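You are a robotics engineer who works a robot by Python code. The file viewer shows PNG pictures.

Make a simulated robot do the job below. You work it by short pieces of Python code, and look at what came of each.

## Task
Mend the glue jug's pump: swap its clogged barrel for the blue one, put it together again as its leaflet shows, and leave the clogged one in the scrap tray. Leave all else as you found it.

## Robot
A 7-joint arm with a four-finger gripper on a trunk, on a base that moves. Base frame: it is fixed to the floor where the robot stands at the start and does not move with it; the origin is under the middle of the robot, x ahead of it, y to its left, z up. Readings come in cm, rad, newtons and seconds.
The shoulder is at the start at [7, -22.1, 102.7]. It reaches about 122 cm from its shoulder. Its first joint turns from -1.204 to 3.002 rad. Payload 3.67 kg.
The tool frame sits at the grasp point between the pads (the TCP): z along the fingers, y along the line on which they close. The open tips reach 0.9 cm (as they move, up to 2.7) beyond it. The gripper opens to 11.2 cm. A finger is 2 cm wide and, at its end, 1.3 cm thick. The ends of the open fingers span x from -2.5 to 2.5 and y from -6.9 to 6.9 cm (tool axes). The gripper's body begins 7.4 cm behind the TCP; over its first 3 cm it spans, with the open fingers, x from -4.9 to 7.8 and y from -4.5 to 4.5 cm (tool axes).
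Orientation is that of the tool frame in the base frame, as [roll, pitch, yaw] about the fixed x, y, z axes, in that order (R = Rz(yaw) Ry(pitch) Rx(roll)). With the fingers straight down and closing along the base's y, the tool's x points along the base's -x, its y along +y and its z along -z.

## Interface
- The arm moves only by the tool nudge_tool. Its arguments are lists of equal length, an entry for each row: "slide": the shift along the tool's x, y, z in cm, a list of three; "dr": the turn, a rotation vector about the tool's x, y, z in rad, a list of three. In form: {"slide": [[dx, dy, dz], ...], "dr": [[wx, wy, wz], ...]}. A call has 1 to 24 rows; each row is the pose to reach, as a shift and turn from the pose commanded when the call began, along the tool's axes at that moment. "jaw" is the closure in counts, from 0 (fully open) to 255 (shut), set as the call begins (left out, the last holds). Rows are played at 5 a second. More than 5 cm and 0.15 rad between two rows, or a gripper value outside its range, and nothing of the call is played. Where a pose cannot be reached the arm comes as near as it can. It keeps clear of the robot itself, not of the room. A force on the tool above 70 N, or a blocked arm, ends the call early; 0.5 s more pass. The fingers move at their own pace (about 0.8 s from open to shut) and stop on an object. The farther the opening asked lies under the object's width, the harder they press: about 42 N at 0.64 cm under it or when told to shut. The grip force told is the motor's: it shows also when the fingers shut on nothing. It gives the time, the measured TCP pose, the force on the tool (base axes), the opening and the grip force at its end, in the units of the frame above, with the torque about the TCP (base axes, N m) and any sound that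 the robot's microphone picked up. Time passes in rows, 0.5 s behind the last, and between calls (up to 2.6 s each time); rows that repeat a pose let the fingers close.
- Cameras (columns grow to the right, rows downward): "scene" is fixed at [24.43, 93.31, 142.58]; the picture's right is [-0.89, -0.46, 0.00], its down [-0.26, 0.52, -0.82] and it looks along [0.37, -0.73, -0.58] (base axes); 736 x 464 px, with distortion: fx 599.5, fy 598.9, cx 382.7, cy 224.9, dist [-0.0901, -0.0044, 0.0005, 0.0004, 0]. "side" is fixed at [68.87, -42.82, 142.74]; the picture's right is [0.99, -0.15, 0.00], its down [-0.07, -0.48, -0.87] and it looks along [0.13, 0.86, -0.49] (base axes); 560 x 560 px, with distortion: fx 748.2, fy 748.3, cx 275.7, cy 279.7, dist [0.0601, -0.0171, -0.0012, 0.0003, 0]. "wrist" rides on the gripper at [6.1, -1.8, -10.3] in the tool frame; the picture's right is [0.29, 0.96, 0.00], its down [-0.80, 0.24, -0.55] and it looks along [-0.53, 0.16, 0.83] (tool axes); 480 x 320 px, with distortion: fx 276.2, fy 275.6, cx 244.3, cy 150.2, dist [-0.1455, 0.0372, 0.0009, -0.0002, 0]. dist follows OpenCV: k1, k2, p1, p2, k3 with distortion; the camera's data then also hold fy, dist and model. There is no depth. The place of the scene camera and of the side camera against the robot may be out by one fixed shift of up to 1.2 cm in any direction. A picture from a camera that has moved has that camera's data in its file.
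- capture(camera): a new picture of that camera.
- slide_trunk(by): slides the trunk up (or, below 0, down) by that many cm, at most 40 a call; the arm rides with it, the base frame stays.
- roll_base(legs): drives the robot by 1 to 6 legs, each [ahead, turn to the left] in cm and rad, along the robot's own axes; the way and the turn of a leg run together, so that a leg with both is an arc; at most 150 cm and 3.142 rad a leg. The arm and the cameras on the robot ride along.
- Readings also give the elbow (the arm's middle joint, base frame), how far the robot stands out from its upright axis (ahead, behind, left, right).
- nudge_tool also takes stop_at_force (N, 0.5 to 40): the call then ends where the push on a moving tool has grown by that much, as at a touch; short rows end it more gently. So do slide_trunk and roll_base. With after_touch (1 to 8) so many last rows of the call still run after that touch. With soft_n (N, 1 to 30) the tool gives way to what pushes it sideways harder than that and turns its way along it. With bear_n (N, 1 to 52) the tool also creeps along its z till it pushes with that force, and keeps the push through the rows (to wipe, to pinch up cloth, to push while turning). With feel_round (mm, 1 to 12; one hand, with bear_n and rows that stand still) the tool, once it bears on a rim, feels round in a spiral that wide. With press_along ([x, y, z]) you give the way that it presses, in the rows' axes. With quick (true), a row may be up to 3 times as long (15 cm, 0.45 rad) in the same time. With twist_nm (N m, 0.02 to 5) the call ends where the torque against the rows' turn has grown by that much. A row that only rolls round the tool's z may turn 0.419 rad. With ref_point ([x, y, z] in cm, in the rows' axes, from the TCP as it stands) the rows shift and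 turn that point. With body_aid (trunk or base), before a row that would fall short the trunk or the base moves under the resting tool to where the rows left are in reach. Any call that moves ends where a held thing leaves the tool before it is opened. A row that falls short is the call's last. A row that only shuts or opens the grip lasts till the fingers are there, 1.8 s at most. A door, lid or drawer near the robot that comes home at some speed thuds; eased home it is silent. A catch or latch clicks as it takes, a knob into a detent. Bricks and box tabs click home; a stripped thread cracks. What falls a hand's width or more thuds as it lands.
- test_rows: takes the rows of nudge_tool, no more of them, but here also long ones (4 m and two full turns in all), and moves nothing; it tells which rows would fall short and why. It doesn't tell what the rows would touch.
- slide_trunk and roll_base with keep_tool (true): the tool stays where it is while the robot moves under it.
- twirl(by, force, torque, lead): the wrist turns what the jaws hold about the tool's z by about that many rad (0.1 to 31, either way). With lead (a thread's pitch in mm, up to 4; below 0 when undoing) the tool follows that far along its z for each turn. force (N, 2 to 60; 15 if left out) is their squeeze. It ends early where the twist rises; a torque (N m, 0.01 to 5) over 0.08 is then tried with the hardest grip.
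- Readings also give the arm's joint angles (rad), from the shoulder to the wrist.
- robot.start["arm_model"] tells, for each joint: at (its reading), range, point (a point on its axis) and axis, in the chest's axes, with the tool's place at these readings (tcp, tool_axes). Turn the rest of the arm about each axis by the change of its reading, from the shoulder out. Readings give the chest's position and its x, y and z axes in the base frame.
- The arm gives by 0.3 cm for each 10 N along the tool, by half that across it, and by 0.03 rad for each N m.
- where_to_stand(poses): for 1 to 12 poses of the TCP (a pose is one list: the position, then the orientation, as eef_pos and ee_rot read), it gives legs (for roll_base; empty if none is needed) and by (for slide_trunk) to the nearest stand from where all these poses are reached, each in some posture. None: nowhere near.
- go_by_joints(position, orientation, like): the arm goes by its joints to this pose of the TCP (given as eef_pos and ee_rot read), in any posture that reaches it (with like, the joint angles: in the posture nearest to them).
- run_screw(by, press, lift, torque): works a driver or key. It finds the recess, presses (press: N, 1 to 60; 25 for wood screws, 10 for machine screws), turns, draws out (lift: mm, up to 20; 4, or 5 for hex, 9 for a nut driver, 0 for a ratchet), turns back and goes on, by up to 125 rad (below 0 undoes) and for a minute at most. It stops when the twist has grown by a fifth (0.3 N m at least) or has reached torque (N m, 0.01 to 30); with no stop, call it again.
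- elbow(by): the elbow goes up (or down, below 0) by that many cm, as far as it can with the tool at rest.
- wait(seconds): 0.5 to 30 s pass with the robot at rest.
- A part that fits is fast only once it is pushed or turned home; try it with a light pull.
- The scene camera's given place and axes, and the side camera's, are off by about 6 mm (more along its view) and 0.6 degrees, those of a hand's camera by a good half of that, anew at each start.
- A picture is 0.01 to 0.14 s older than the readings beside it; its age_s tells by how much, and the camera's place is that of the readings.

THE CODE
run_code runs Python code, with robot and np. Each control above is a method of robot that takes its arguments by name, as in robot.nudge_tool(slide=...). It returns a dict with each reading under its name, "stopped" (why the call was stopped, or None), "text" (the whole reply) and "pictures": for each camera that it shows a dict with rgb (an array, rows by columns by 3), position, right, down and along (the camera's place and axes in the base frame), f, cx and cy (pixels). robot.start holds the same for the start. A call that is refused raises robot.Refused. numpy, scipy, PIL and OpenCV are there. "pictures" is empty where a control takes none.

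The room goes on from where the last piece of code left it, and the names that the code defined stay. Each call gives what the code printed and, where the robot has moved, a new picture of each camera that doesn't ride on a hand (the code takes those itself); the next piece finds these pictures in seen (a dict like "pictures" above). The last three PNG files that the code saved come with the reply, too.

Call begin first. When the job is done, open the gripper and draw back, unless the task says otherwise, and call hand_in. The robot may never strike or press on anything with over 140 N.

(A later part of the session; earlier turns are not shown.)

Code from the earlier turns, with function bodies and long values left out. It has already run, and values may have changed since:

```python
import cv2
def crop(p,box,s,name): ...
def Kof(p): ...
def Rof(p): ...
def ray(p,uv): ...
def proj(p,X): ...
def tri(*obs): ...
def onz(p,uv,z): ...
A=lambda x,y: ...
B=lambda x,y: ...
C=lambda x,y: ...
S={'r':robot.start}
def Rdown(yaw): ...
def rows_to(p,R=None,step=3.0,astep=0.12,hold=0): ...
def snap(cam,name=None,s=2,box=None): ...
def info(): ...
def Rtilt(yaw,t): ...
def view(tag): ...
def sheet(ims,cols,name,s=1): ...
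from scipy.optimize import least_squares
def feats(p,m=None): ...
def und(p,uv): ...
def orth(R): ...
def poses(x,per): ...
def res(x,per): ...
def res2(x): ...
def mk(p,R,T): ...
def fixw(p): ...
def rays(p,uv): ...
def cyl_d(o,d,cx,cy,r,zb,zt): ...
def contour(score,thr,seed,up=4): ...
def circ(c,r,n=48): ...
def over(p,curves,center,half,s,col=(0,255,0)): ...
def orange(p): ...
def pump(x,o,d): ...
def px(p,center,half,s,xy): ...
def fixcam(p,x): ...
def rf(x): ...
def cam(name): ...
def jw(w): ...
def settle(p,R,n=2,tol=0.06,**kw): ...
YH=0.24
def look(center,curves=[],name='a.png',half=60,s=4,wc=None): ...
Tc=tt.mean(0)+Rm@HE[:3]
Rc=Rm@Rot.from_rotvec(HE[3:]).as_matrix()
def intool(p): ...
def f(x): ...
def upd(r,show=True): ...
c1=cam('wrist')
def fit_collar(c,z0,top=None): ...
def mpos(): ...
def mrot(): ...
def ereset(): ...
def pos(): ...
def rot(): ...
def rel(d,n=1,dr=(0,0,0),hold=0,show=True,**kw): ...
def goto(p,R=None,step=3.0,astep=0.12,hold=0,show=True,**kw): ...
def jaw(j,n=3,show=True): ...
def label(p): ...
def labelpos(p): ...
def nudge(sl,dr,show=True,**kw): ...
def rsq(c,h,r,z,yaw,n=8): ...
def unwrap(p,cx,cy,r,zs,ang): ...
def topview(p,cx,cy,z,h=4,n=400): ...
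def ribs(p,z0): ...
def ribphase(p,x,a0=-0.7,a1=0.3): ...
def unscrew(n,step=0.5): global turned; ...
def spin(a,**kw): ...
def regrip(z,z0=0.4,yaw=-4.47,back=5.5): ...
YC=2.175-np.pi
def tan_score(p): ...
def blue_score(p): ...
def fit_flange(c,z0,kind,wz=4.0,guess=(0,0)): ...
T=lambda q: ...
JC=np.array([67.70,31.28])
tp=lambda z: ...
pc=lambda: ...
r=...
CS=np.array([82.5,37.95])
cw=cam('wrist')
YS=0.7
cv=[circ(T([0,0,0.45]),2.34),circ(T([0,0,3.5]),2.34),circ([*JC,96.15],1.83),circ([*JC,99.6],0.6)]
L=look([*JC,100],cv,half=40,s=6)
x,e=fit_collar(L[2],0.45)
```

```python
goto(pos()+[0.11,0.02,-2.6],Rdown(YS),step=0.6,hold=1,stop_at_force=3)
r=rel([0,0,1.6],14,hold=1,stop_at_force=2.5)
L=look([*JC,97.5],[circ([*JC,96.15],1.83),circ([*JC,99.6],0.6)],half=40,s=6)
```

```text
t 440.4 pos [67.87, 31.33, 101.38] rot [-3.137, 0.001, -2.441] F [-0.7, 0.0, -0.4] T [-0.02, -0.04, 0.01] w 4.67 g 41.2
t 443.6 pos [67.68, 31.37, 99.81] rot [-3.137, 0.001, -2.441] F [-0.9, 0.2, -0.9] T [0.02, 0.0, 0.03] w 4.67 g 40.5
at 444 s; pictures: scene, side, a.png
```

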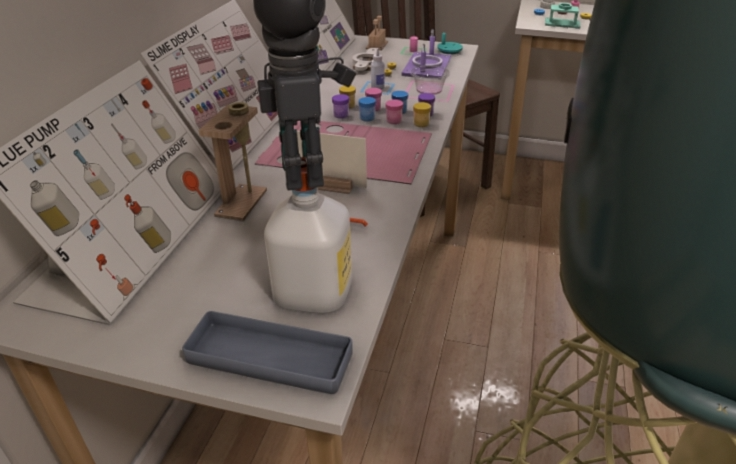

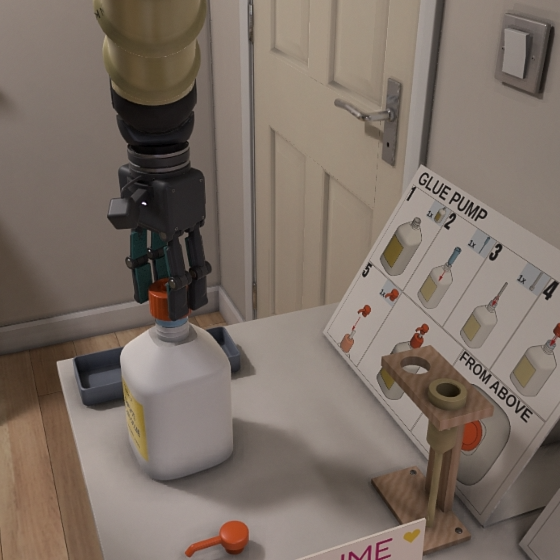

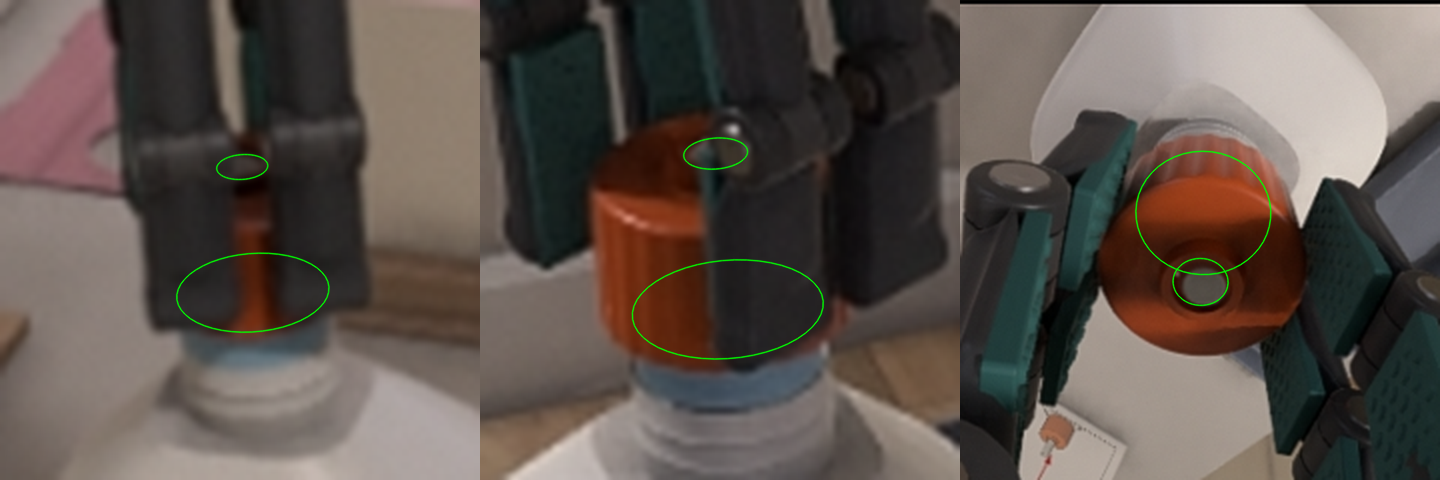

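```python
r=rel([0,0,2.2],20,hold=1,stop_at_force=3)
L=look([*JC,97],[circ([*JC,97.55],2.34)],half=40,s=6)
```

```text
t 447.6 pos [67.77, 31.3, 98.07] rot [-3.139, 0.002, -2.441] F [-1.8, -3.7, 0.6] T [0.03, 0.02, 0.01] w 4.67 g 41.0
   >> ["stopped in row 17: the force on the tool changed by as much as was asked; the commanded pose now lies on the row's line, as far along as the tool got"]
at 448 s; pictures: scene, side, a.png
```

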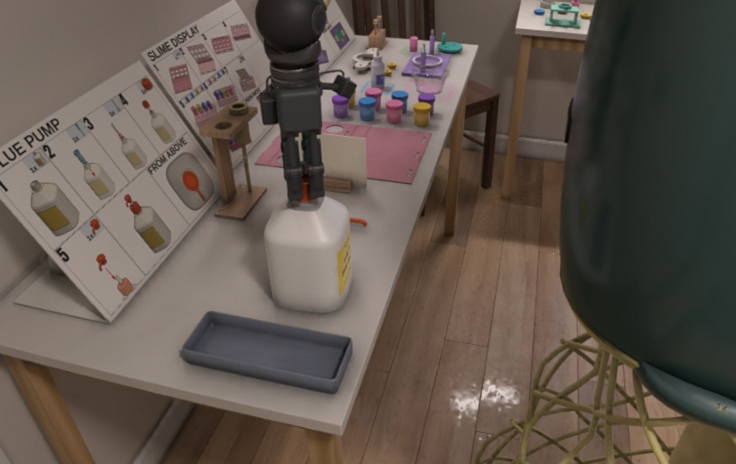

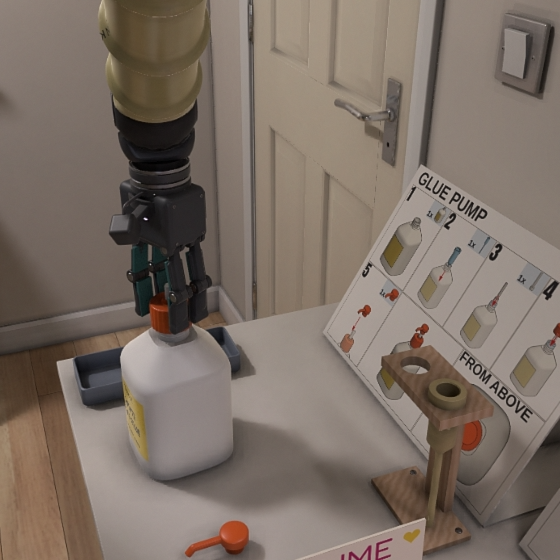

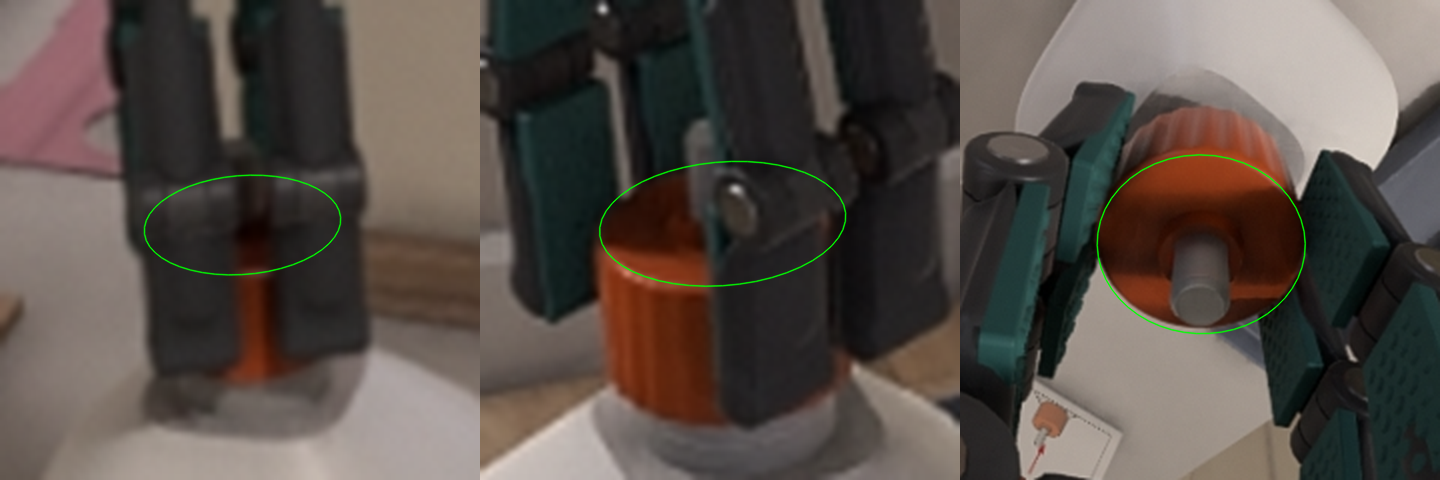

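```python
on=0.0
def screw(n,step=0.5,press=3.5,tmax=0.15):
    global on
    for i in range(n):
        F=np.array(S['r']['contact_force']); Ft=rot().T@F
        dz=(0.31*step/6.283+np.clip((press-F[2])*0.02,-0.1,0.1))
        r=rel([Ft[0]*0.008,Ft[1]*0.008,dz],3,dr=[0,0,step],hold=1); on+=step
        if abs(r['wrist_torque'][2])>tmax or np.linalg.norm(r['contact_force'])>press+9 or r['stopped']: print('halt'); break
    print('on',on)
screw(10)
print(labelpos(cam('scene')))
# light pull
rel([0,0,-0.3],2,hold=2)
L=look([*JC,97],[circ([*JC,97.2],2.34)],half=40,s=6); info()
```

```text
t 448.6 pos [67.78, 31.28, 98.05] rot [-3.14, 0.003, -2.944] F [0.8, -2.0, 1.2] T [-0.01, -0.05, 0.07] w 4.67 g 40.4
t 449.6 pos [67.72, 31.11, 97.98] rot [-3.141, 0.003, 2.842] F [1.0, -1.3, 4.9] T [-0.43, -0.12, 0.03] w 4.67 g 40.8
t 450.6 pos [67.71, 31.09, 97.96] rot [-3.14, 0.002, 2.345] F [0.8, -3.0, 2.1] T [-0.09, -0.06, 0.04] w 4.67 g 40.9
t 451.6 pos [67.69, 31.07, 97.94] rot [-3.139, 0.003, 1.841] F [-1.7, -4.5, 4.1] T [-0.03, -0.01, 0.01] w 4.67 g 41.1
t 452.6 pos [67.79, 31.14, 97.87] rot [-3.141, 0.002, 1.344] F [-1.3, -4.3, 3.7] T [-0.01, -0.01, 0.03] w 4.67 g 40.8
t 453.5 pos [67.76, 31.15, 97.84] rot [-3.141, 0.003, 0.846] F [-2.8, -0.7, 3.3] T [0.03, 0.04, 0.03] w 4.67 g 40.9
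t 454.4 pos [67.75, 31.17, 97.82] rot [-3.141, 0.005, 0.34] F [-2.6, -2.3, 0.0] T [0.0, -0.04, 0.03] w 4.67 g 40.9
t 455.3 pos [67.73, 31.09, 97.88] rot [3.141, 0.005, -0.16] F [-1.0, 1.7, 4.3] T [-0.02, -0.01, 0.04] w 4.67 g 40.7
t 456.3 pos [67.74, 31.11, 97.86] rot [-3.141, 0.003, -0.658] F [-1.3, 3.5, 2.5] T [0.01, 0.02, 0.06] w 4.67 g 40.8
t 457.3 pos [67.76, 31.13, 97.84] rot [3.138, 0.003, -1.161] F [-0.7, -0.2, 4.0] T [-0.04, 0.02, 0.03] w 4.67 g 41.0
on 5.0
(np.float64(340.33), np.float64(267.95), 151)
t 458.1 pos [67.76, 31.13, 97.84] rot [3.138, 0.003, -1.159] F [-0.9, 0.8, -6.1] T [-0.02, 0.0, -0.05] w 4.67 g 41.0
   >> ['mean force: [-1.57, 0.91, -4.81]']
{'joint angles': [2.464, -0.014, 0.353, 2.227, 2.477, 0.333, 2.225], 'elbow': [57.16, 15.93, 164.34], 'trunk travel left (down, up)': [-70.8, 13.2], 'robot x, y, heading': [11.82, 30.42, 0.139], 'stands out': [61.8, 28.0, 30.0, 30.0]}
at 458 s; pictures: scene, side, a.png
```

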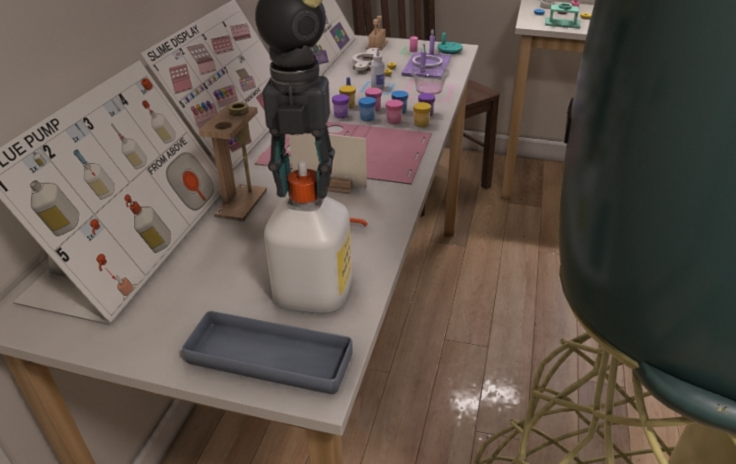

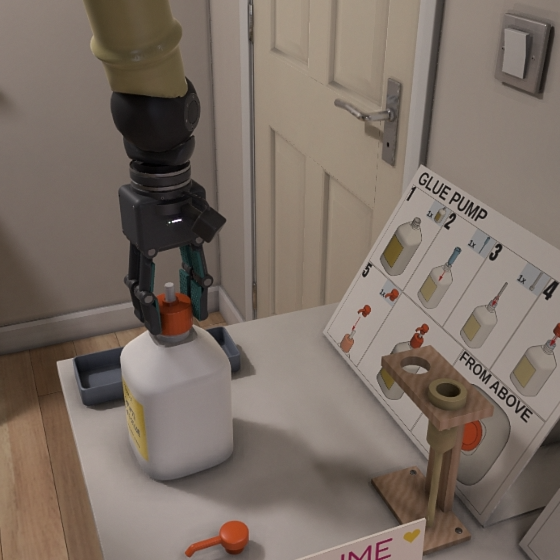

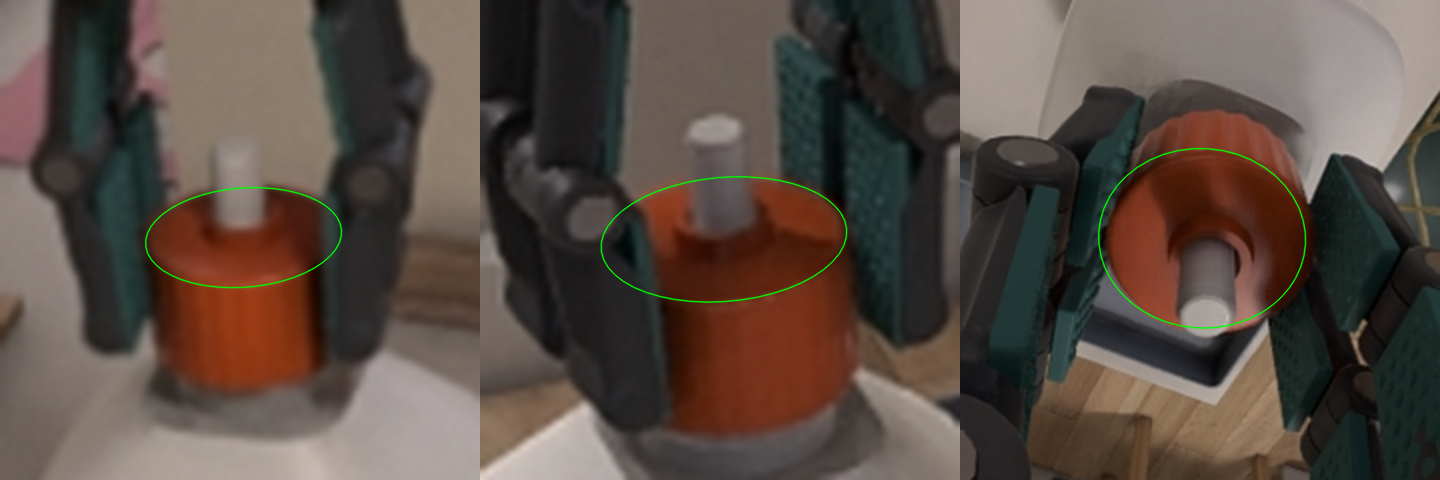

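```python
JC=np.array([67.74,31.18])
regrip(97.65,z0=0.45,yaw=0.7,back=-5.0)
screw(10)
print(labelpos(cam('scene')))
L=look([*JC,97],[circ([*JC,96.6],2.34)],half=40,s=6); info()
```

```text
collar [-0.086  0.066  0.579] 0.03208149683994299 [67.786 31.251 97.076]
t 466.7 pos [67.92, 31.37, 97.57] rot [-3.137, 0.006, -2.444] F [-1.3, 2.1, 0.2] T [0.02, 0.0, 0.01] w 4.67 g 40.5
   >> ['mean force: [-0.57, 0.89, 0.55]']
t 467.7 pos [67.95, 31.32, 97.55] rot [-3.135, 0.004, -2.946] F [1.3, -2.0, 4.4] T [-0.01, -0.01, 0.01] w 4.67 g 40.8
t 468.6 pos [67.96, 31.18, 97.58] rot [-3.135, 0.006, 2.837] F [0.4, -2.4, 4.6] T [-0.01, -0.01, 0.02] w 4.67 g 41.2
t 469.5 pos [67.92, 31.13, 97.72] rot [-3.136, 0.005, 2.338] F [-2.4, -3.1, 1.2] T [-0.12, 0.27, 0.03] w 4.67 g 41.5
t 470.5 pos [67.72, 31.11, 97.59] rot [-3.138, 0.005, 1.835] F [-1.2, -4.3, 3.9] T [-0.12, 0.22, 0.02] w 4.67 g 41.2
t 471.6 pos [67.64, 31.05, 97.6] rot [-3.136, 0.004, 1.335] F [-1.2, -5.7, 4.7] T [-0.09, 0.25, 0.05] w 4.67 g 41.1
t 472.6 pos [67.71, 31.1, 97.58] rot [-3.136, 0.004, 0.836] F [-1.5, -1.1, 1.1] T [0.16, 0.44, 0.01] w 4.67 g 41.5
t 473.5 pos [67.62, 31.1, 97.52] rot [-3.136, 0.003, 0.335] F [-5.6, -0.4, 3.2] T [0.11, 0.39, 0.05] w 4.67 g 41.7
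t 474.4 pos [67.55, 31.21, 97.57] rot [-3.138, 0.003, -0.162] F [-4.8, 1.8, 3.0] T [0.22, 0.11, 0.07] w 4.67 g 41.0
t 475.3 pos [67.51, 31.25, 97.42] rot [-3.134, 0.002, -0.664] F [-2.7, 3.3, 3.9] T [0.24, 0.11, 0.08] w 4.67 g 40.6
t 476.2 pos [67.56, 31.3, 97.39] rot [-3.136, 0.002, -1.169] F [0.5, 3.7, 3.8] T [0.27, 0.18, 0.06] w 4.67 g 41.2
on 10.0
(np.float64(340.35), np.float64(267.88), 150)
{'joint angles': [2.443, 0.023, 0.377, 2.229, 2.33, 0.353, 2.367], 'elbow': [57.98, 14.55, 163.37], 'trunk travel left (down, up)': [-70.8, 13.2], 'robot x, y, heading': [11.82, 30.42, 0.139], 'stands out': [61.3, 28.0, 30.0, 30.0]}
at 476 s; pictures: scene, side, a.png
```

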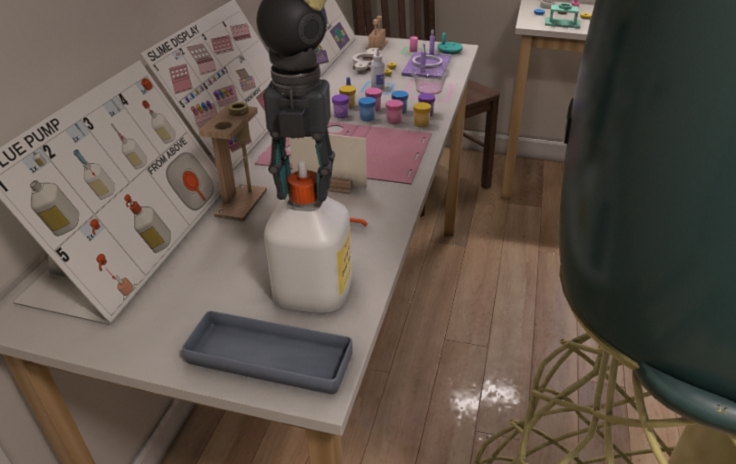

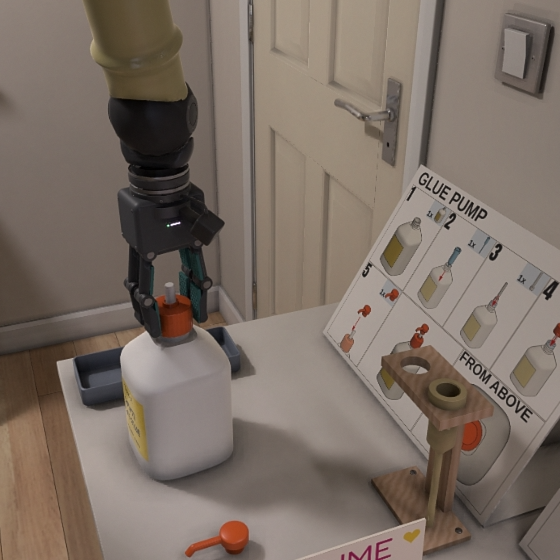

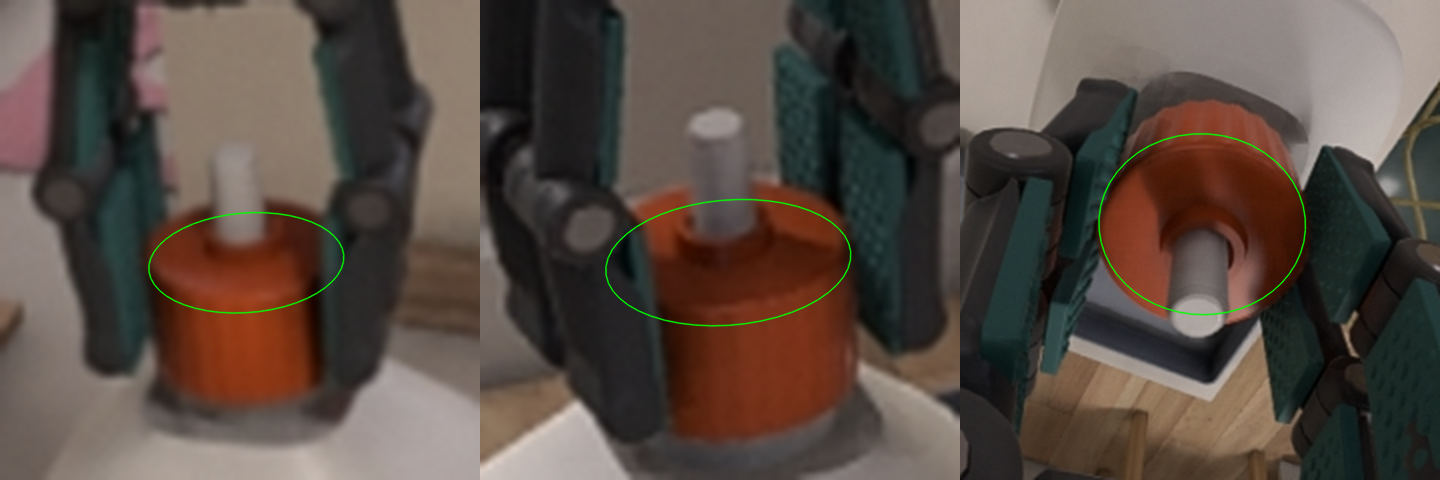

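```python
JC=np.array([67.74,31.22])
regrip(97.35,z0=0.45,yaw=0.7,back=-5.0)
screw(13,step=0.39,tmax=0.12)
print(labelpos(cam('scene')))
L=look([*JC,97],[circ([*JC,96.6],2.34)],half=40,s=6); info()
```

```text
collar [-0.089  0.002  0.552] 0.0468920843263807 [67.868 31.327 96.853]
t 484.8 pos [67.87, 31.42, 97.48] rot [-3.136, 0.001, -2.445] F [-1.6, 1.9, 1.6] T [-0.01, 0.01, -0.02] w 4.68 g 40.9
   >> ['mean force: [-0.44, 0.69, 0.74]']
t 485.8 pos [67.74, 31.37, 97.34] rot [-3.134, 0.002, -2.837] F [3.8, -0.9, 4.5] T [0.03, -0.01, 0.01] w 4.68 g 40.7
t 486.7 pos [67.99, 31.26, 97.32] rot [-3.133, 0.002, 3.055] F [1.6, -2.1, 0.5] T [-0.03, -0.01, 0.06] w 4.68 g 41.1
t 487.6 pos [67.91, 31.19, 97.31] rot [-3.132, 0.006, 2.669] F [2.9, -5.7, 5.0] T [-0.03, -0.02, 0.08] w 4.68 g 40.7
t 488.5 pos [67.87, 31.15, 97.29] rot [-3.136, 0.01, 2.273] F [-1.6, -7.2, 1.9] T [-0.15, 0.19, 0.05] w 4.68 g 40.7
t 489.4 pos [67.75, 31.03, 97.31] rot [-3.134, 0.009, 1.886] F [-1.5, -4.0, 5.5] T [-0.09, 0.26, 0.07] w 4.68 g 41.1
t 490.3 pos [67.81, 31.17, 97.23] rot [-3.134, 0.011, 1.497] F [-2.8, -4.1, 1.6] T [-0.1, 0.21, 0.05] w 4.68 g 41.5
t 491.2 pos [67.78, 31.12, 97.21] rot [-3.135, 0.008, 1.104] F [-6.1, -3.8, 4.1] T [0.1, 0.38, 0.07] w 4.68 g 41.0
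t 492.1 pos [67.73, 31.15, 97.19] rot [-3.136, 0.009, 0.714] F [-4.3, -1.5, 3.8] T [0.27, 0.43, -0.02] w 4.68 g 40.6
t 493.0 pos [67.6, 31.15, 97.13] rot [-3.134, 0.005, 0.327] F [-4.6, 2.6, 3.1] T [0.18, 0.43, 0.05] w 4.68 g 40.6
t 493.9 pos [67.56, 31.26, 97.25] rot [-3.136, 0.003, -0.066] F [-4.6, 2.3, 2.7] T [0.27, 0.17, 0.05] w 4.66 g 40.8
t 494.8 pos [67.56, 31.21, 97.21] rot [-3.134, 0.004, -0.452] F [-3.3, 5.1, 2.8] T [0.17, 0.12, 0.03] w 4.66 g 41.1
t 495.8 pos [67.6, 31.26, 97.19] rot [-3.136, 0.003, -0.845] F [-2.9, 3.7, 2.7] T [0.37, -0.18, 0.02] w 4.66 g 41.4
t 496.7 pos [67.63, 31.52, 97.14] rot [-3.133, 0.003, -1.236] F [0.5, 3.8, 3.4] T [0.25, -0.15, 0.02] w 4.66 g 40.7
on 15.070000000000007
(np.float64(340.3), np.float64(267.93), 150)
{'joint angles': [2.438, 0.023, 0.377, 2.229, 2.318, 0.349, 2.443], 'elbow': [58.12, 14.35, 163.17], 'trunk travel left (down, up)': [-70.8, 13.2], 'robot x, y, heading': [11.82, 30.42, 0.139], 'stands out': [61.3, 28.0, 30.0, 30.0]}
at 497 s; pictures: scene, side, a.png
```

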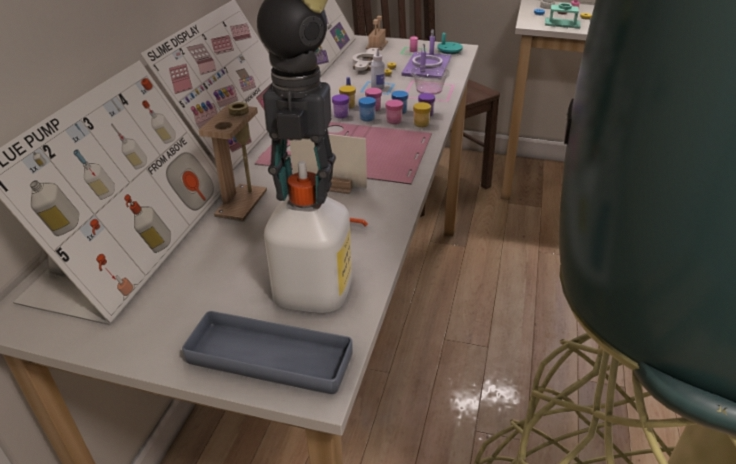

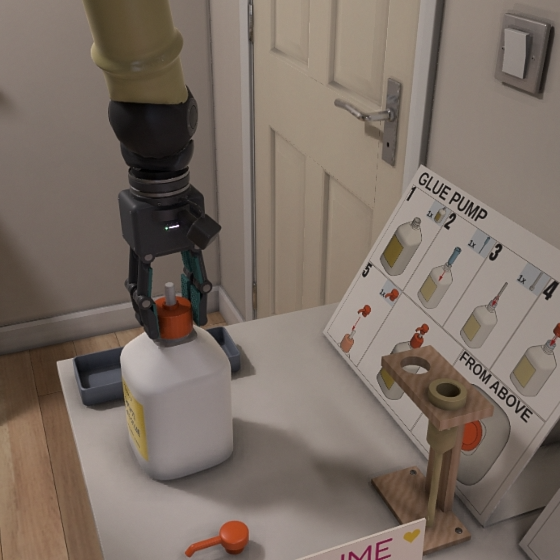

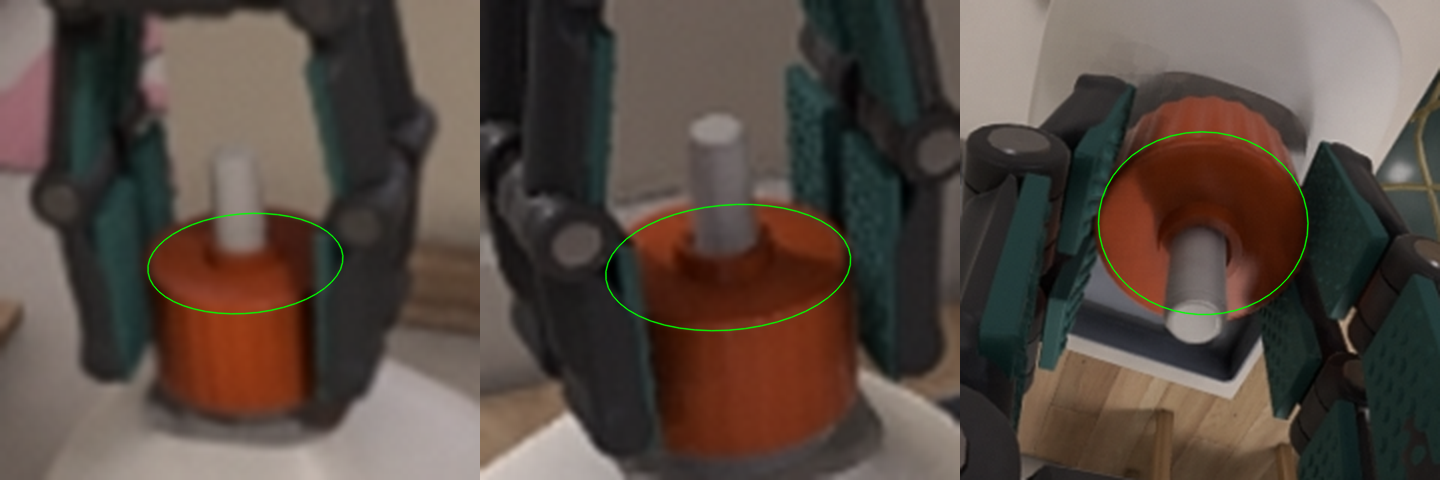

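```python
regrip(97.1,z0=0.45,yaw=0.7,back=-5.07)
screw(22,step=0.2,press=8,tmax=0.14)
print(labelpos(cam('scene')))
L=look([*JC,97],[circ([*JC,96.6],2.34)],half=40,s=6); info()
```

```text
collar [-0.201 -0.033  0.382] 0.035356879091271054 [67.884 31.344 96.707]
t 505.1 pos [67.75, 31.45, 96.97] rot [3.138, -0.006, -2.448] F [0.0, 1.3, 0.3] T [-0.05, -0.02, 0.01] w 4.65 g 40.8
   >> ['mean force: [-0.32, 0.32, 0.38]']
t 506.0 pos [67.77, 31.42, 96.96] rot [3.138, -0.006, -2.639] F [-1.0, 0.4, 2.5] T [0.02, 0.01, 0.03] w 4.65 g 40.7
t 506.9 pos [67.78, 31.4, 96.96] rot [3.137, -0.005, -2.839] F [-0.1, -2.1, 5.8] T [0.03, 0.04, 0.06] w 4.65 g 41.2
t 507.8 pos [67.78, 31.36, 97.03] rot [3.136, -0.003, -3.038] F [2.0, 1.2, 6.0] T [0.19, 0.16, 0.02] w 4.65 g 41.3
t 508.7 pos [67.78, 31.33, 97.02] rot [3.136, -0.003, 3.044] F [1.6, -3.5, 6.8] T [0.4, -0.09, 0.07] w 4.65 g 41.0
t 509.6 pos [67.77, 31.31, 97.01] rot [3.137, -0.002, 2.846] F [0.5, -4.1, 8.5] T [0.34, -0.13, 0.02] w 4.65 g 40.6
t 510.5 pos [67.94, 31.14, 96.91] rot [3.136, -0.004, 2.642] F [-0.6, -1.1, 8.6] T [0.41, -0.08, 0.03] w 4.65 g 40.9
t 511.7 pos [67.93, 31.12, 96.9] rot [3.137, -0.003, 2.438] F [-2.8, -4.1, 9.3] T [0.1, -0.21, 0.08] w 4.65 g 40.5
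t 512.6 pos [67.91, 31.1, 96.89] rot [3.136, -0.003, 2.242] F [-2.3, 0.7, 6.0] T [0.09, -0.24, 0.06] w 4.65 g 40.6
t 513.5 pos [67.77, 31.15, 96.99] rot [3.138, -0.005, 2.037] F [-0.7, -3.1, 7.6] T [0.11, -0.23, 0.05] w 4.65 g 41.0
t 514.6 pos [67.75, 31.14, 96.98] rot [3.137, -0.003, 1.836] F [-0.1, -3.6, 8.9] T [0.14, -0.22, 0.01] w 4.65 g 41.0
t 515.7 pos [67.73, 31.14, 96.97] rot [3.136, -0.005, 1.637] F [-4.5, -2.2, 7.4] T [0.08, -0.24, 0.05] w 4.65 g 40.8
t 516.6 pos [67.76, 31.14, 97.04] rot [3.136, -0.003, 1.438] F [-0.9, 0.7, 8.2] T [0.1, -0.26, 0.05] w 4.65 g 40.3
t 517.5 pos [67.73, 31.14, 97.03] rot [3.138, -0.002, 1.239] F [-2.6, -0.3, 7.2] T [0.07, -0.18, 0.04] w 4.65 g 41.3
t 518.3 pos [67.71, 31.16, 97.02] rot [3.135, -0.002, 1.045] F [-1.5, -0.5, 8.6] T [0.09, -0.21, 0.08] w 4.65 g 40.9
t 519.2 pos [67.67, 31.08, 96.89] rot [3.138, -0.001, 0.847] F [-2.3, 0.8, 8.3] T [-0.12, -0.29, 0.04] w 4.65 g 40.9
t 520.4 pos [67.65, 31.1, 96.88] rot [3.138, 0.0, 0.637] F [-1.4, 1.1, 7.7] T [-0.11, -0.38, 0.0] w 4.65 g 40.8
t 521.2 pos [67.65, 31.12, 96.87] rot [3.138, 0.001, 0.444] F [-0.6, 0.4, 8.2] T [-0.31, -0.13, 0.04] w 4.65 g 41.2
t 522.3 pos [67.65, 31.25, 96.82] rot [3.138, 0.001, 0.239] F [-2.5, 3.6, 8.8] T [-0.29, -0.08, 0.02] w 4.65 g 40.8
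t 523.2 pos [67.68, 31.27, 96.81] rot [3.139, 0.005, 0.049] F [-1.2, 3.0, 7.1] T [-0.26, -0.06, 0.25] w 4.65 g 41.4
halt
on 18.869999999999994
(np.float64(340.12), np.float64(268.7), 159)
{'joint angles': [2.321, 0.243, 0.536, 2.224, 1.937, 0.585, 1.463], 'elbow': [62.69, 4.08, 158.63], 'trunk travel left (down, up)': [-70.8, 13.2], 'robot x, y, heading': [11.82, 30.42, 0.139], 'stands out': [63.9, 28.0, 30.0, 41.3]}
at 523 s; pictures: scene, side, a.png
```

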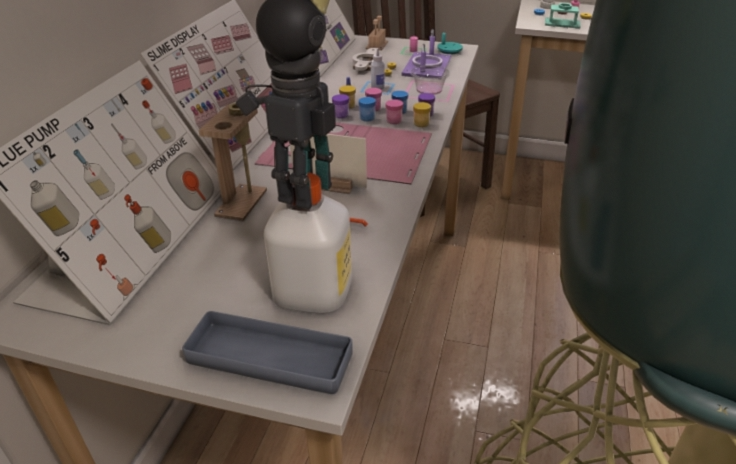

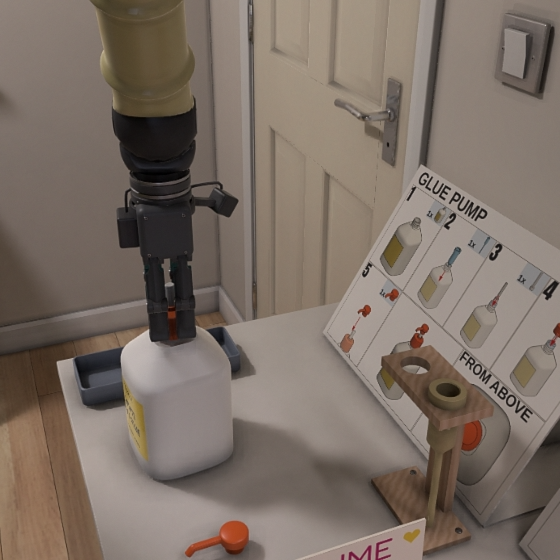

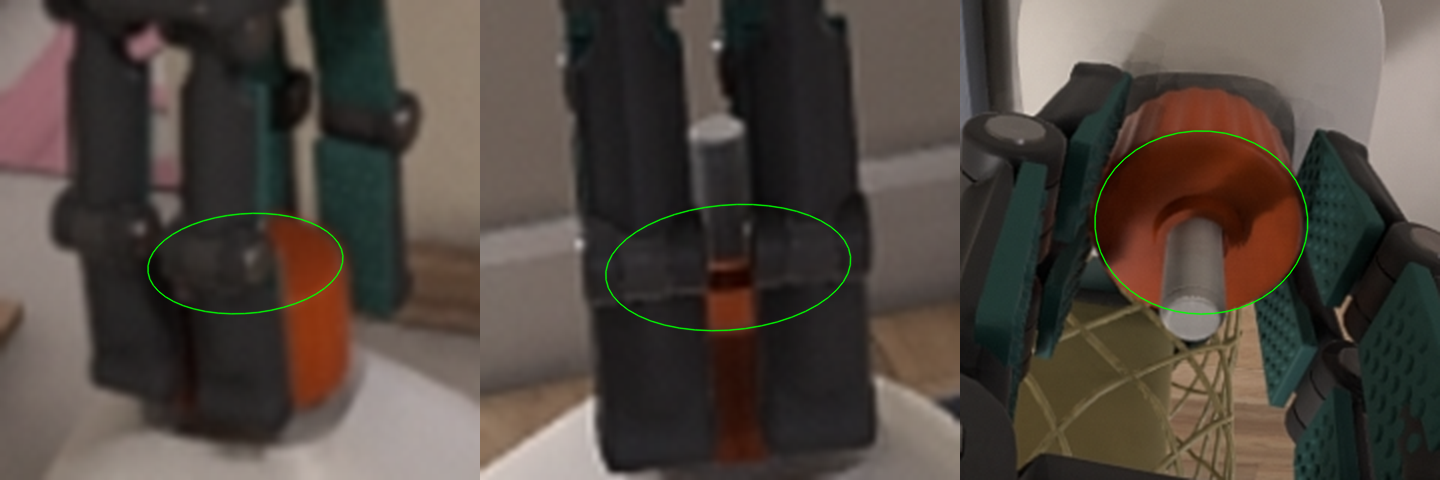

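```python
for i in range(2): rel([0,0,0.3],2,hold=2)
for i in range(5):
    r=rel([0,0,0],2,dr=[0,0,0.035],hold=2)
    lp=labelpos(cam('scene')); print(lp)
    if r['wrist_torque'][2]>0.55 or lp[2]>215: break
L=look([*JC,90],half=120,s=2,wc=[*JC,96])
```

```text
t 524.1 pos [67.68, 31.27, 96.81] rot [3.138, 0.004, 0.047] F [-0.5, -1.1, 13.7] T [-0.25, 0.03, 0.18] w 4.65 g 40.4
   >> ['mean force: [-0.66, 0.31, 14.5]']
t 525.0 pos [67.68, 31.27, 96.81] rot [3.138, 0.004, 0.046] F [-2.2, 0.8, 20.4] T [-0.39, 0.0, 0.11] w 4.65 g 40.7
   >> ['mean force: [-1.38, 1.25, 21.8]']
t 525.9 pos [67.68, 31.28, 96.81] rot [3.137, 0.002, 0.016] F [-1.4, 0.9, 25.8] T [0.0, 0.11, 0.2] w 4.65 g 40.4
   >> ['mean force: [-1.37, 1.03, 24.7]']
(np.float64(340.14), np.float64(268.36), 159)
t 526.8 pos [67.67, 31.28, 96.81] rot [3.138, -0.002, -0.017] F [-1.1, -0.5, 21.0] T [-0.08, 0.07, 0.3] w 4.65 g 40.8
   >> ['mean force: [-0.5, -1.18, 21.8]']
(np.float64(340.09), np.float64(268.2), 158)
t 527.7 pos [67.67, 31.28, 96.8] rot [3.138, 0.0, -0.053] F [-1.8, 0.5, 23.7] T [-0.53, -0.03, 0.32] w 4.65 g 40.9
   >> ['mean force: [-1.46, 0.49, 24.2]']
(np.float64(340.14), np.float64(268.15), 159)
t 528.6 pos [67.67, 31.29, 96.8] rot [3.14, -0.002, -0.088] F [-1.7, 1.2, 24.2] T [-0.09, 0.11, 0.38] w 4.65 g 40.3
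   >> ['mean force: [-2.09, 1.32, 24.0]']
(np.float64(340.08), np.float64(268.18), 154)
t 529.5 pos [67.67, 31.29, 96.8] rot [3.139, -0.002, -0.122] F [-2.6, 1.1, 24.1] T [0.11, -0.14, 0.46] w 4.65 g 40.8
   >> ['mean force: [-2.31, 1.53, 24.21]']
(np.float64(340.12), np.float64(268.2), 159)
at 530 s; pictures: scene, side, a.png
```

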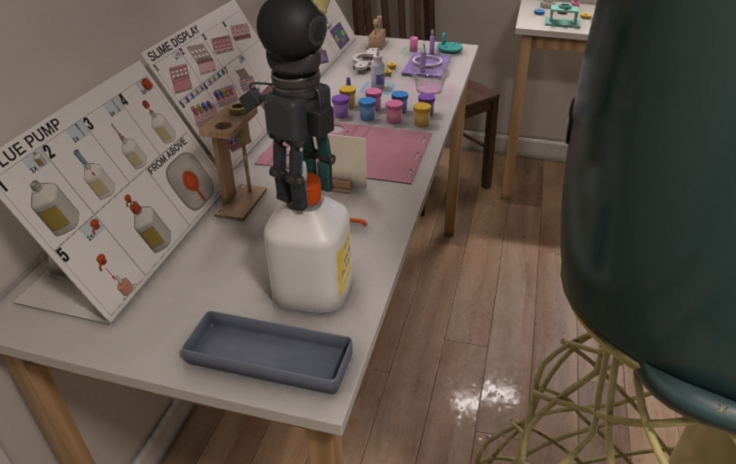

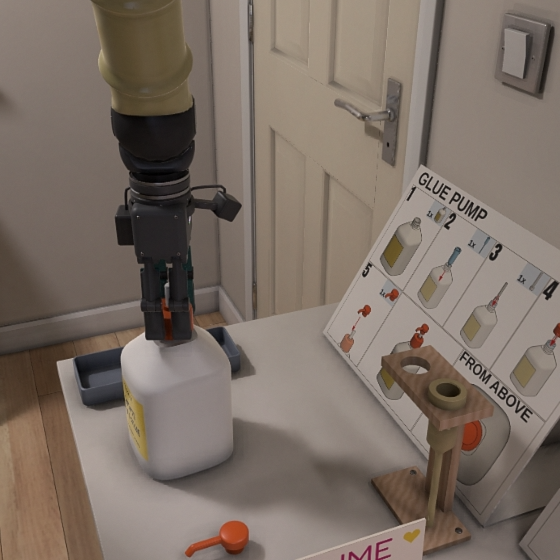

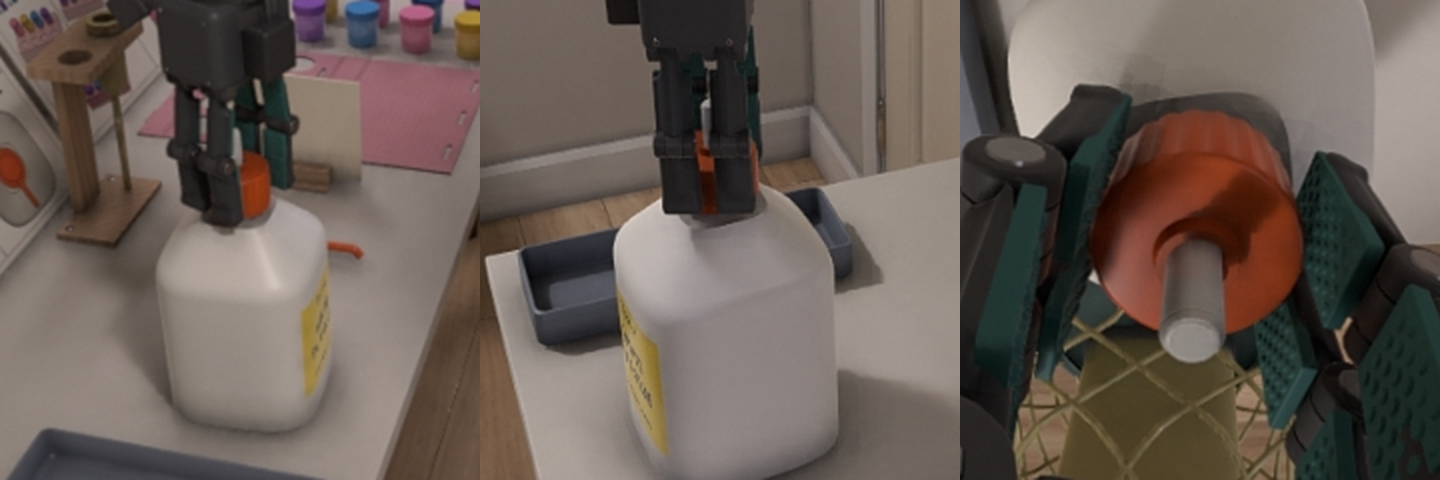

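```python
for i in range(5):
    r=rel([0,0,0],2,dr=[0,0,0.03],hold=2)
    lp=labelpos(cam('scene')); print(lp)
    if r['wrist_torque'][2]>0.6 or lp[2]>210: break
```

```text
t 530.4 pos [67.68, 31.29, 96.8] rot [3.14, -0.001, -0.153] F [-1.5, 2.3, 21.0] T [-0.2, 0.07, 0.33] w 4.65 g 40.7
   >> ['mean force: [-1.24, 2.29, 21.62]']
(np.float64(339.87), np.float64(268.29), 158)
t 531.3 pos [67.69, 31.3, 96.8] rot [3.139, -0.001, -0.182] F [-0.3, 0.6, 20.1] T [-0.05, -0.19, 0.36] w 4.65 g 41.1
   >> ['mean force: [-0.38, -0.3, 21.6]']
(np.float64(339.44), np.float64(268.71), 172)
t 532.2 pos [67.67, 31.33, 96.92] rot [3.14, -0.001, -0.209] F [-2.0, 1.1, 24.2] T [-0.13, -0.15, 0.48] w 4.65 g 40.7
   >> ['mean force: [-1.77, 1.24, 24.51]']
(np.float64(339.14), np.float64(268.79), 187)
t 533.1 pos [67.68, 31.34, 96.91] rot [3.141, -0.002, -0.245] F [-2.2, 0.4, 25.8] T [0.02, 0.14, 0.49] w 4.65 g 40.8
   >> ['mean force: [-0.82, 0.58, 24.5]']
(np.float64(338.64), np.float64(269.21), 199)
t 534.0 pos [67.68, 31.35, 96.91] rot [3.14, 0.0, -0.275] F [1.7, -1.6, 23.9] T [0.08, -0.15, 0.19] w 4.65 g 40.6
   >> ['mean force: [2.09, -0.87, 24.45]']
(np.float64(338.27), np.float64(269.11), 227)
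at 534 s; pictures: scene, side
```

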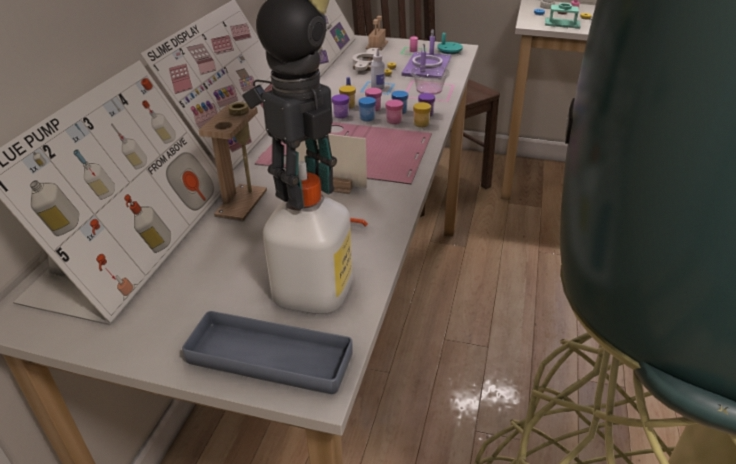

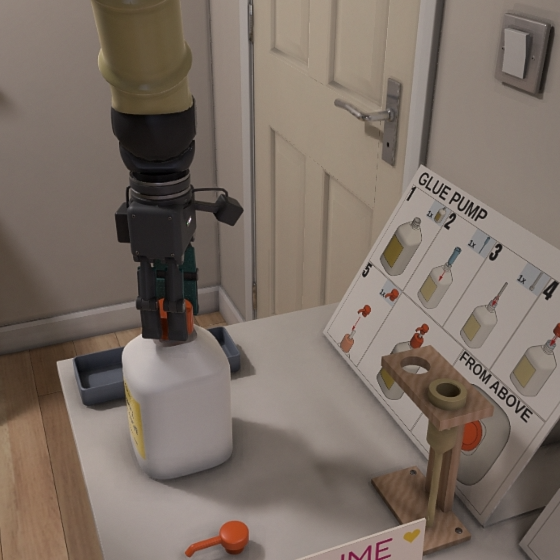

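```python
rel([0,0,-0.85],4,hold=1)
jaw(jw(5.4),2,False); jaw(jw(6.5),2,False); ereset()
rel([0,0,-6],4,show=False)
res_=[]
for yaw in (-2.9,-1.33,0.24):
    goto([67.75,31.3,103],Rdown(yaw),hold=1,show=False)
    c=cam('wrist'); x,e=fit_collar(c,pos()[2]-96.6); q=intool(c)
    Xc=c['position']+Rof(c).T@(Rc.T@(x-Tc))
    g=cv2.GaussianBlur(topview(q,x[0],x[1],x[2]+3.55)[...,2].astype(float),(0,0),2); gx=cv2.Sobel(g,cv2.CV_64F,1,0)
    rows=np.arange(150,250); cols=[310+np.argmax(gx[r_,310:370]) for r_ in rows]; k=np.polyfit(rows,cols,1)
    print(yaw,x,e,pos()+rot()@x,Xc,'edge',k[0],np.std(cols-np.polyval(k,rows))); res_.append(((pos()+rot()@x)+Xc)/2)
JF=np.mean(res_,0); print(JF)
L=look([*JF[:2],97],[circ([*JF[:2],96.6],2.34),circ([*JF[:2],99.6],0.6),rsq(JF[:2],2.6,1.3,93.05,0.24)],half=40,s=6)
```

```text
t 535.1 pos [67.69, 31.34, 96.91] rot [3.14, 0.002, -0.277] F [-0.3, 4.5, 0.5] T [0.07, -0.2, 0.17] w 4.65 g 40.7
-2.9 [-0.016 -0.069  6.421] 0.017168726202844375 [67.715 31.354 96.579] [67.619 31.238 96.536] edge 0.018247824782478286 1.7596709420179713
-1.33 [-0.084  0.05   6.496] 0.020057707821397264 [67.794 31.23  96.479] [67.787 31.199 96.523] edge -0.003936393639364014 0.34855218958268797
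0.24 [-0.031 -0.05   6.407] 0.013013594702880216 [67.788 31.243 96.588] [67.768 31.162 96.698] edge -0.003840384038403874 0.4446467936206312
[67.745 31.238 96.567]
at 547 s; pictures: scene, side, a.png
```

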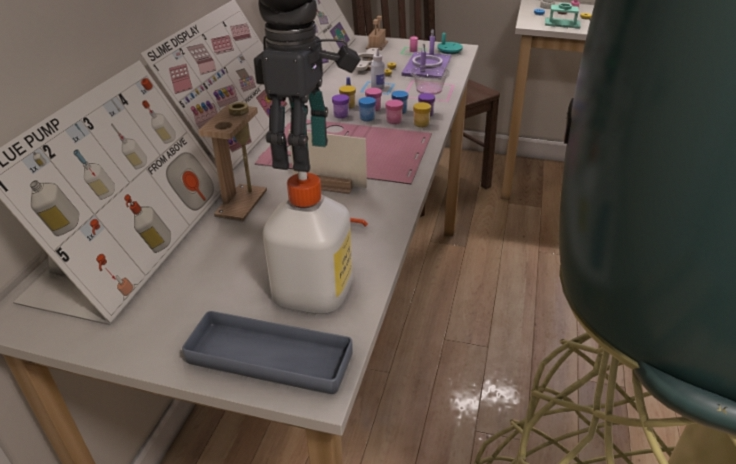

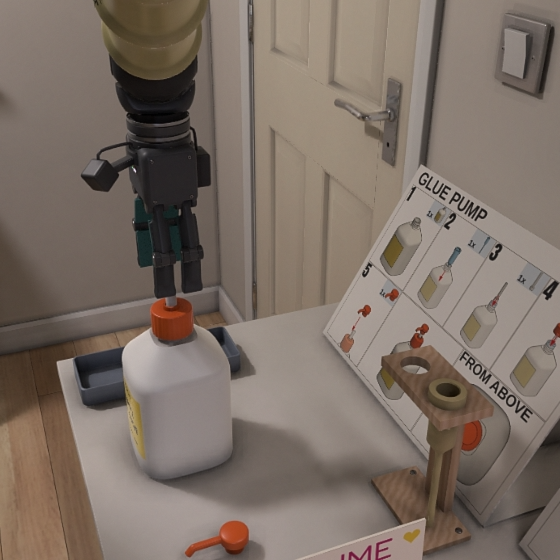

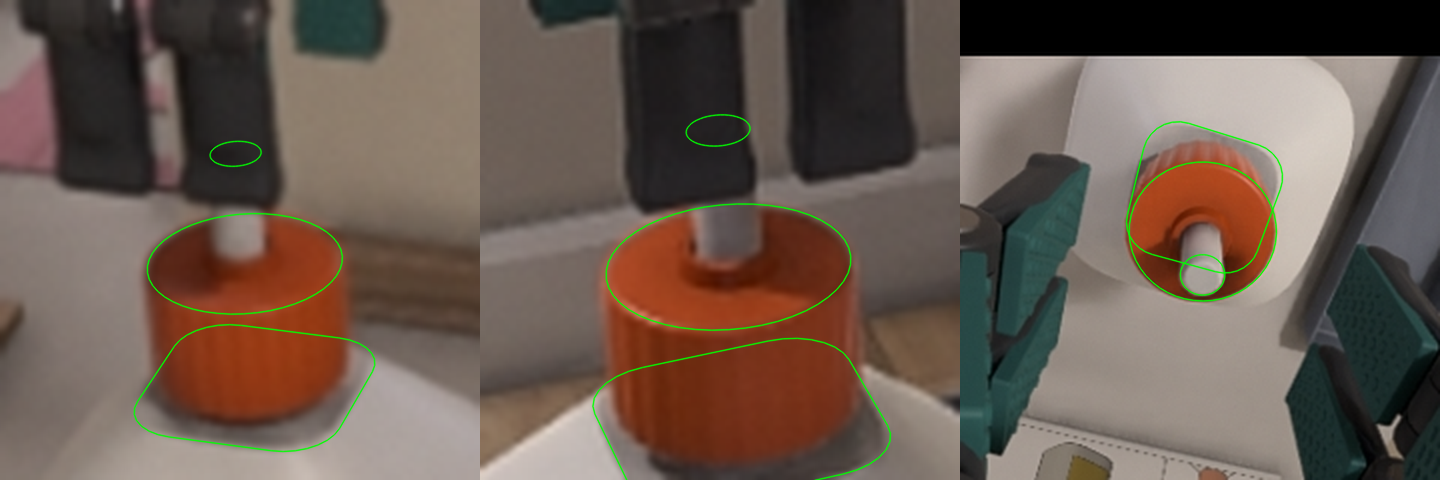

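```python
HS=np.array([72.95,13.92])
goto([*JF[:2],107],Rdown(YH),show=False,jaw=jw(5.0))
goto([*HS,107],Rdown(YH),show=False)
goto([*HS,84],Rdown(YH),step=2.5,hold=1,show=False)
def fit_head(c,z0):
    q=intool(c); cc=contour(orange(q),-0.25,proj(q,[0,0,z0])); o,d=rays(q,cc[::4])
    s=least_squares(lambda x:np.r_[cyl_d(o,d,x[0],x[1],x[2],z0+1.2,z0),(x[2]-1.55)*3],[0,0,1.55],loss='cauchy',f_scale=0.02)
    P=o+d*((z0+0.55-o[2])/d[:,2])[:,None]; m=(P[:,0]>s.x[0]+2.0)&(P[:,0]<s.x[0]+3.8)
    ang=np.arctan2((P[m,1].max()+P[m,1].min())/2-s.x[1],2.9) if m.sum()>4 else None
    return np.array([s.x[0],s.x[1],z0]),s.x[2],ang
c=cam('wrist'); print(fit_head(c,pos()[2]-78.35))
goto([*HS,79.3],Rdown(YH),step=0.8,hold=1,stop_at_force=3)
L=look([*HS,78],[circ([*HS,78.35],1.55)],half=40,s=6)
print(fit_head(L[2],pos()[2]-78.35),fit_head(c1,0.95)); info()
```

```text
(array([-0.021, -0.057,  5.655]), np.float64(1.535740649630919), np.float64(0.012233285012300178))
t 554.2 pos [72.84, 13.89, 79.36] rot [-3.14, -0.003, -2.903] F [0.5, -0.4, -0.5] T [0.02, 0.04, -0.02] w 4.99 g 0.0
(array([ 0.041, -0.079,  0.97 ]), np.float64(1.5516982649153177), np.float64(0.008642967788808619)) (array([ 0.132, -0.078,  0.95 ]), np.float64(1.5556003059625962), np.float64(0.013664861951035069))
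{'joint angles': [1.812, 0.822, 0.7, 2.093, 1.349, 0.897, -1.965], 'elbow': [63.85, -21.9, 132.24], 'trunk travel left (down, up)': [-70.8, 13.2], 'robot x, y, heading': [11.82, 30.42, 0.139], 'stands out': [63.6, 28.0, 30.0, 68.4]}
at 554 s; pictures: scene, side, a.png
```

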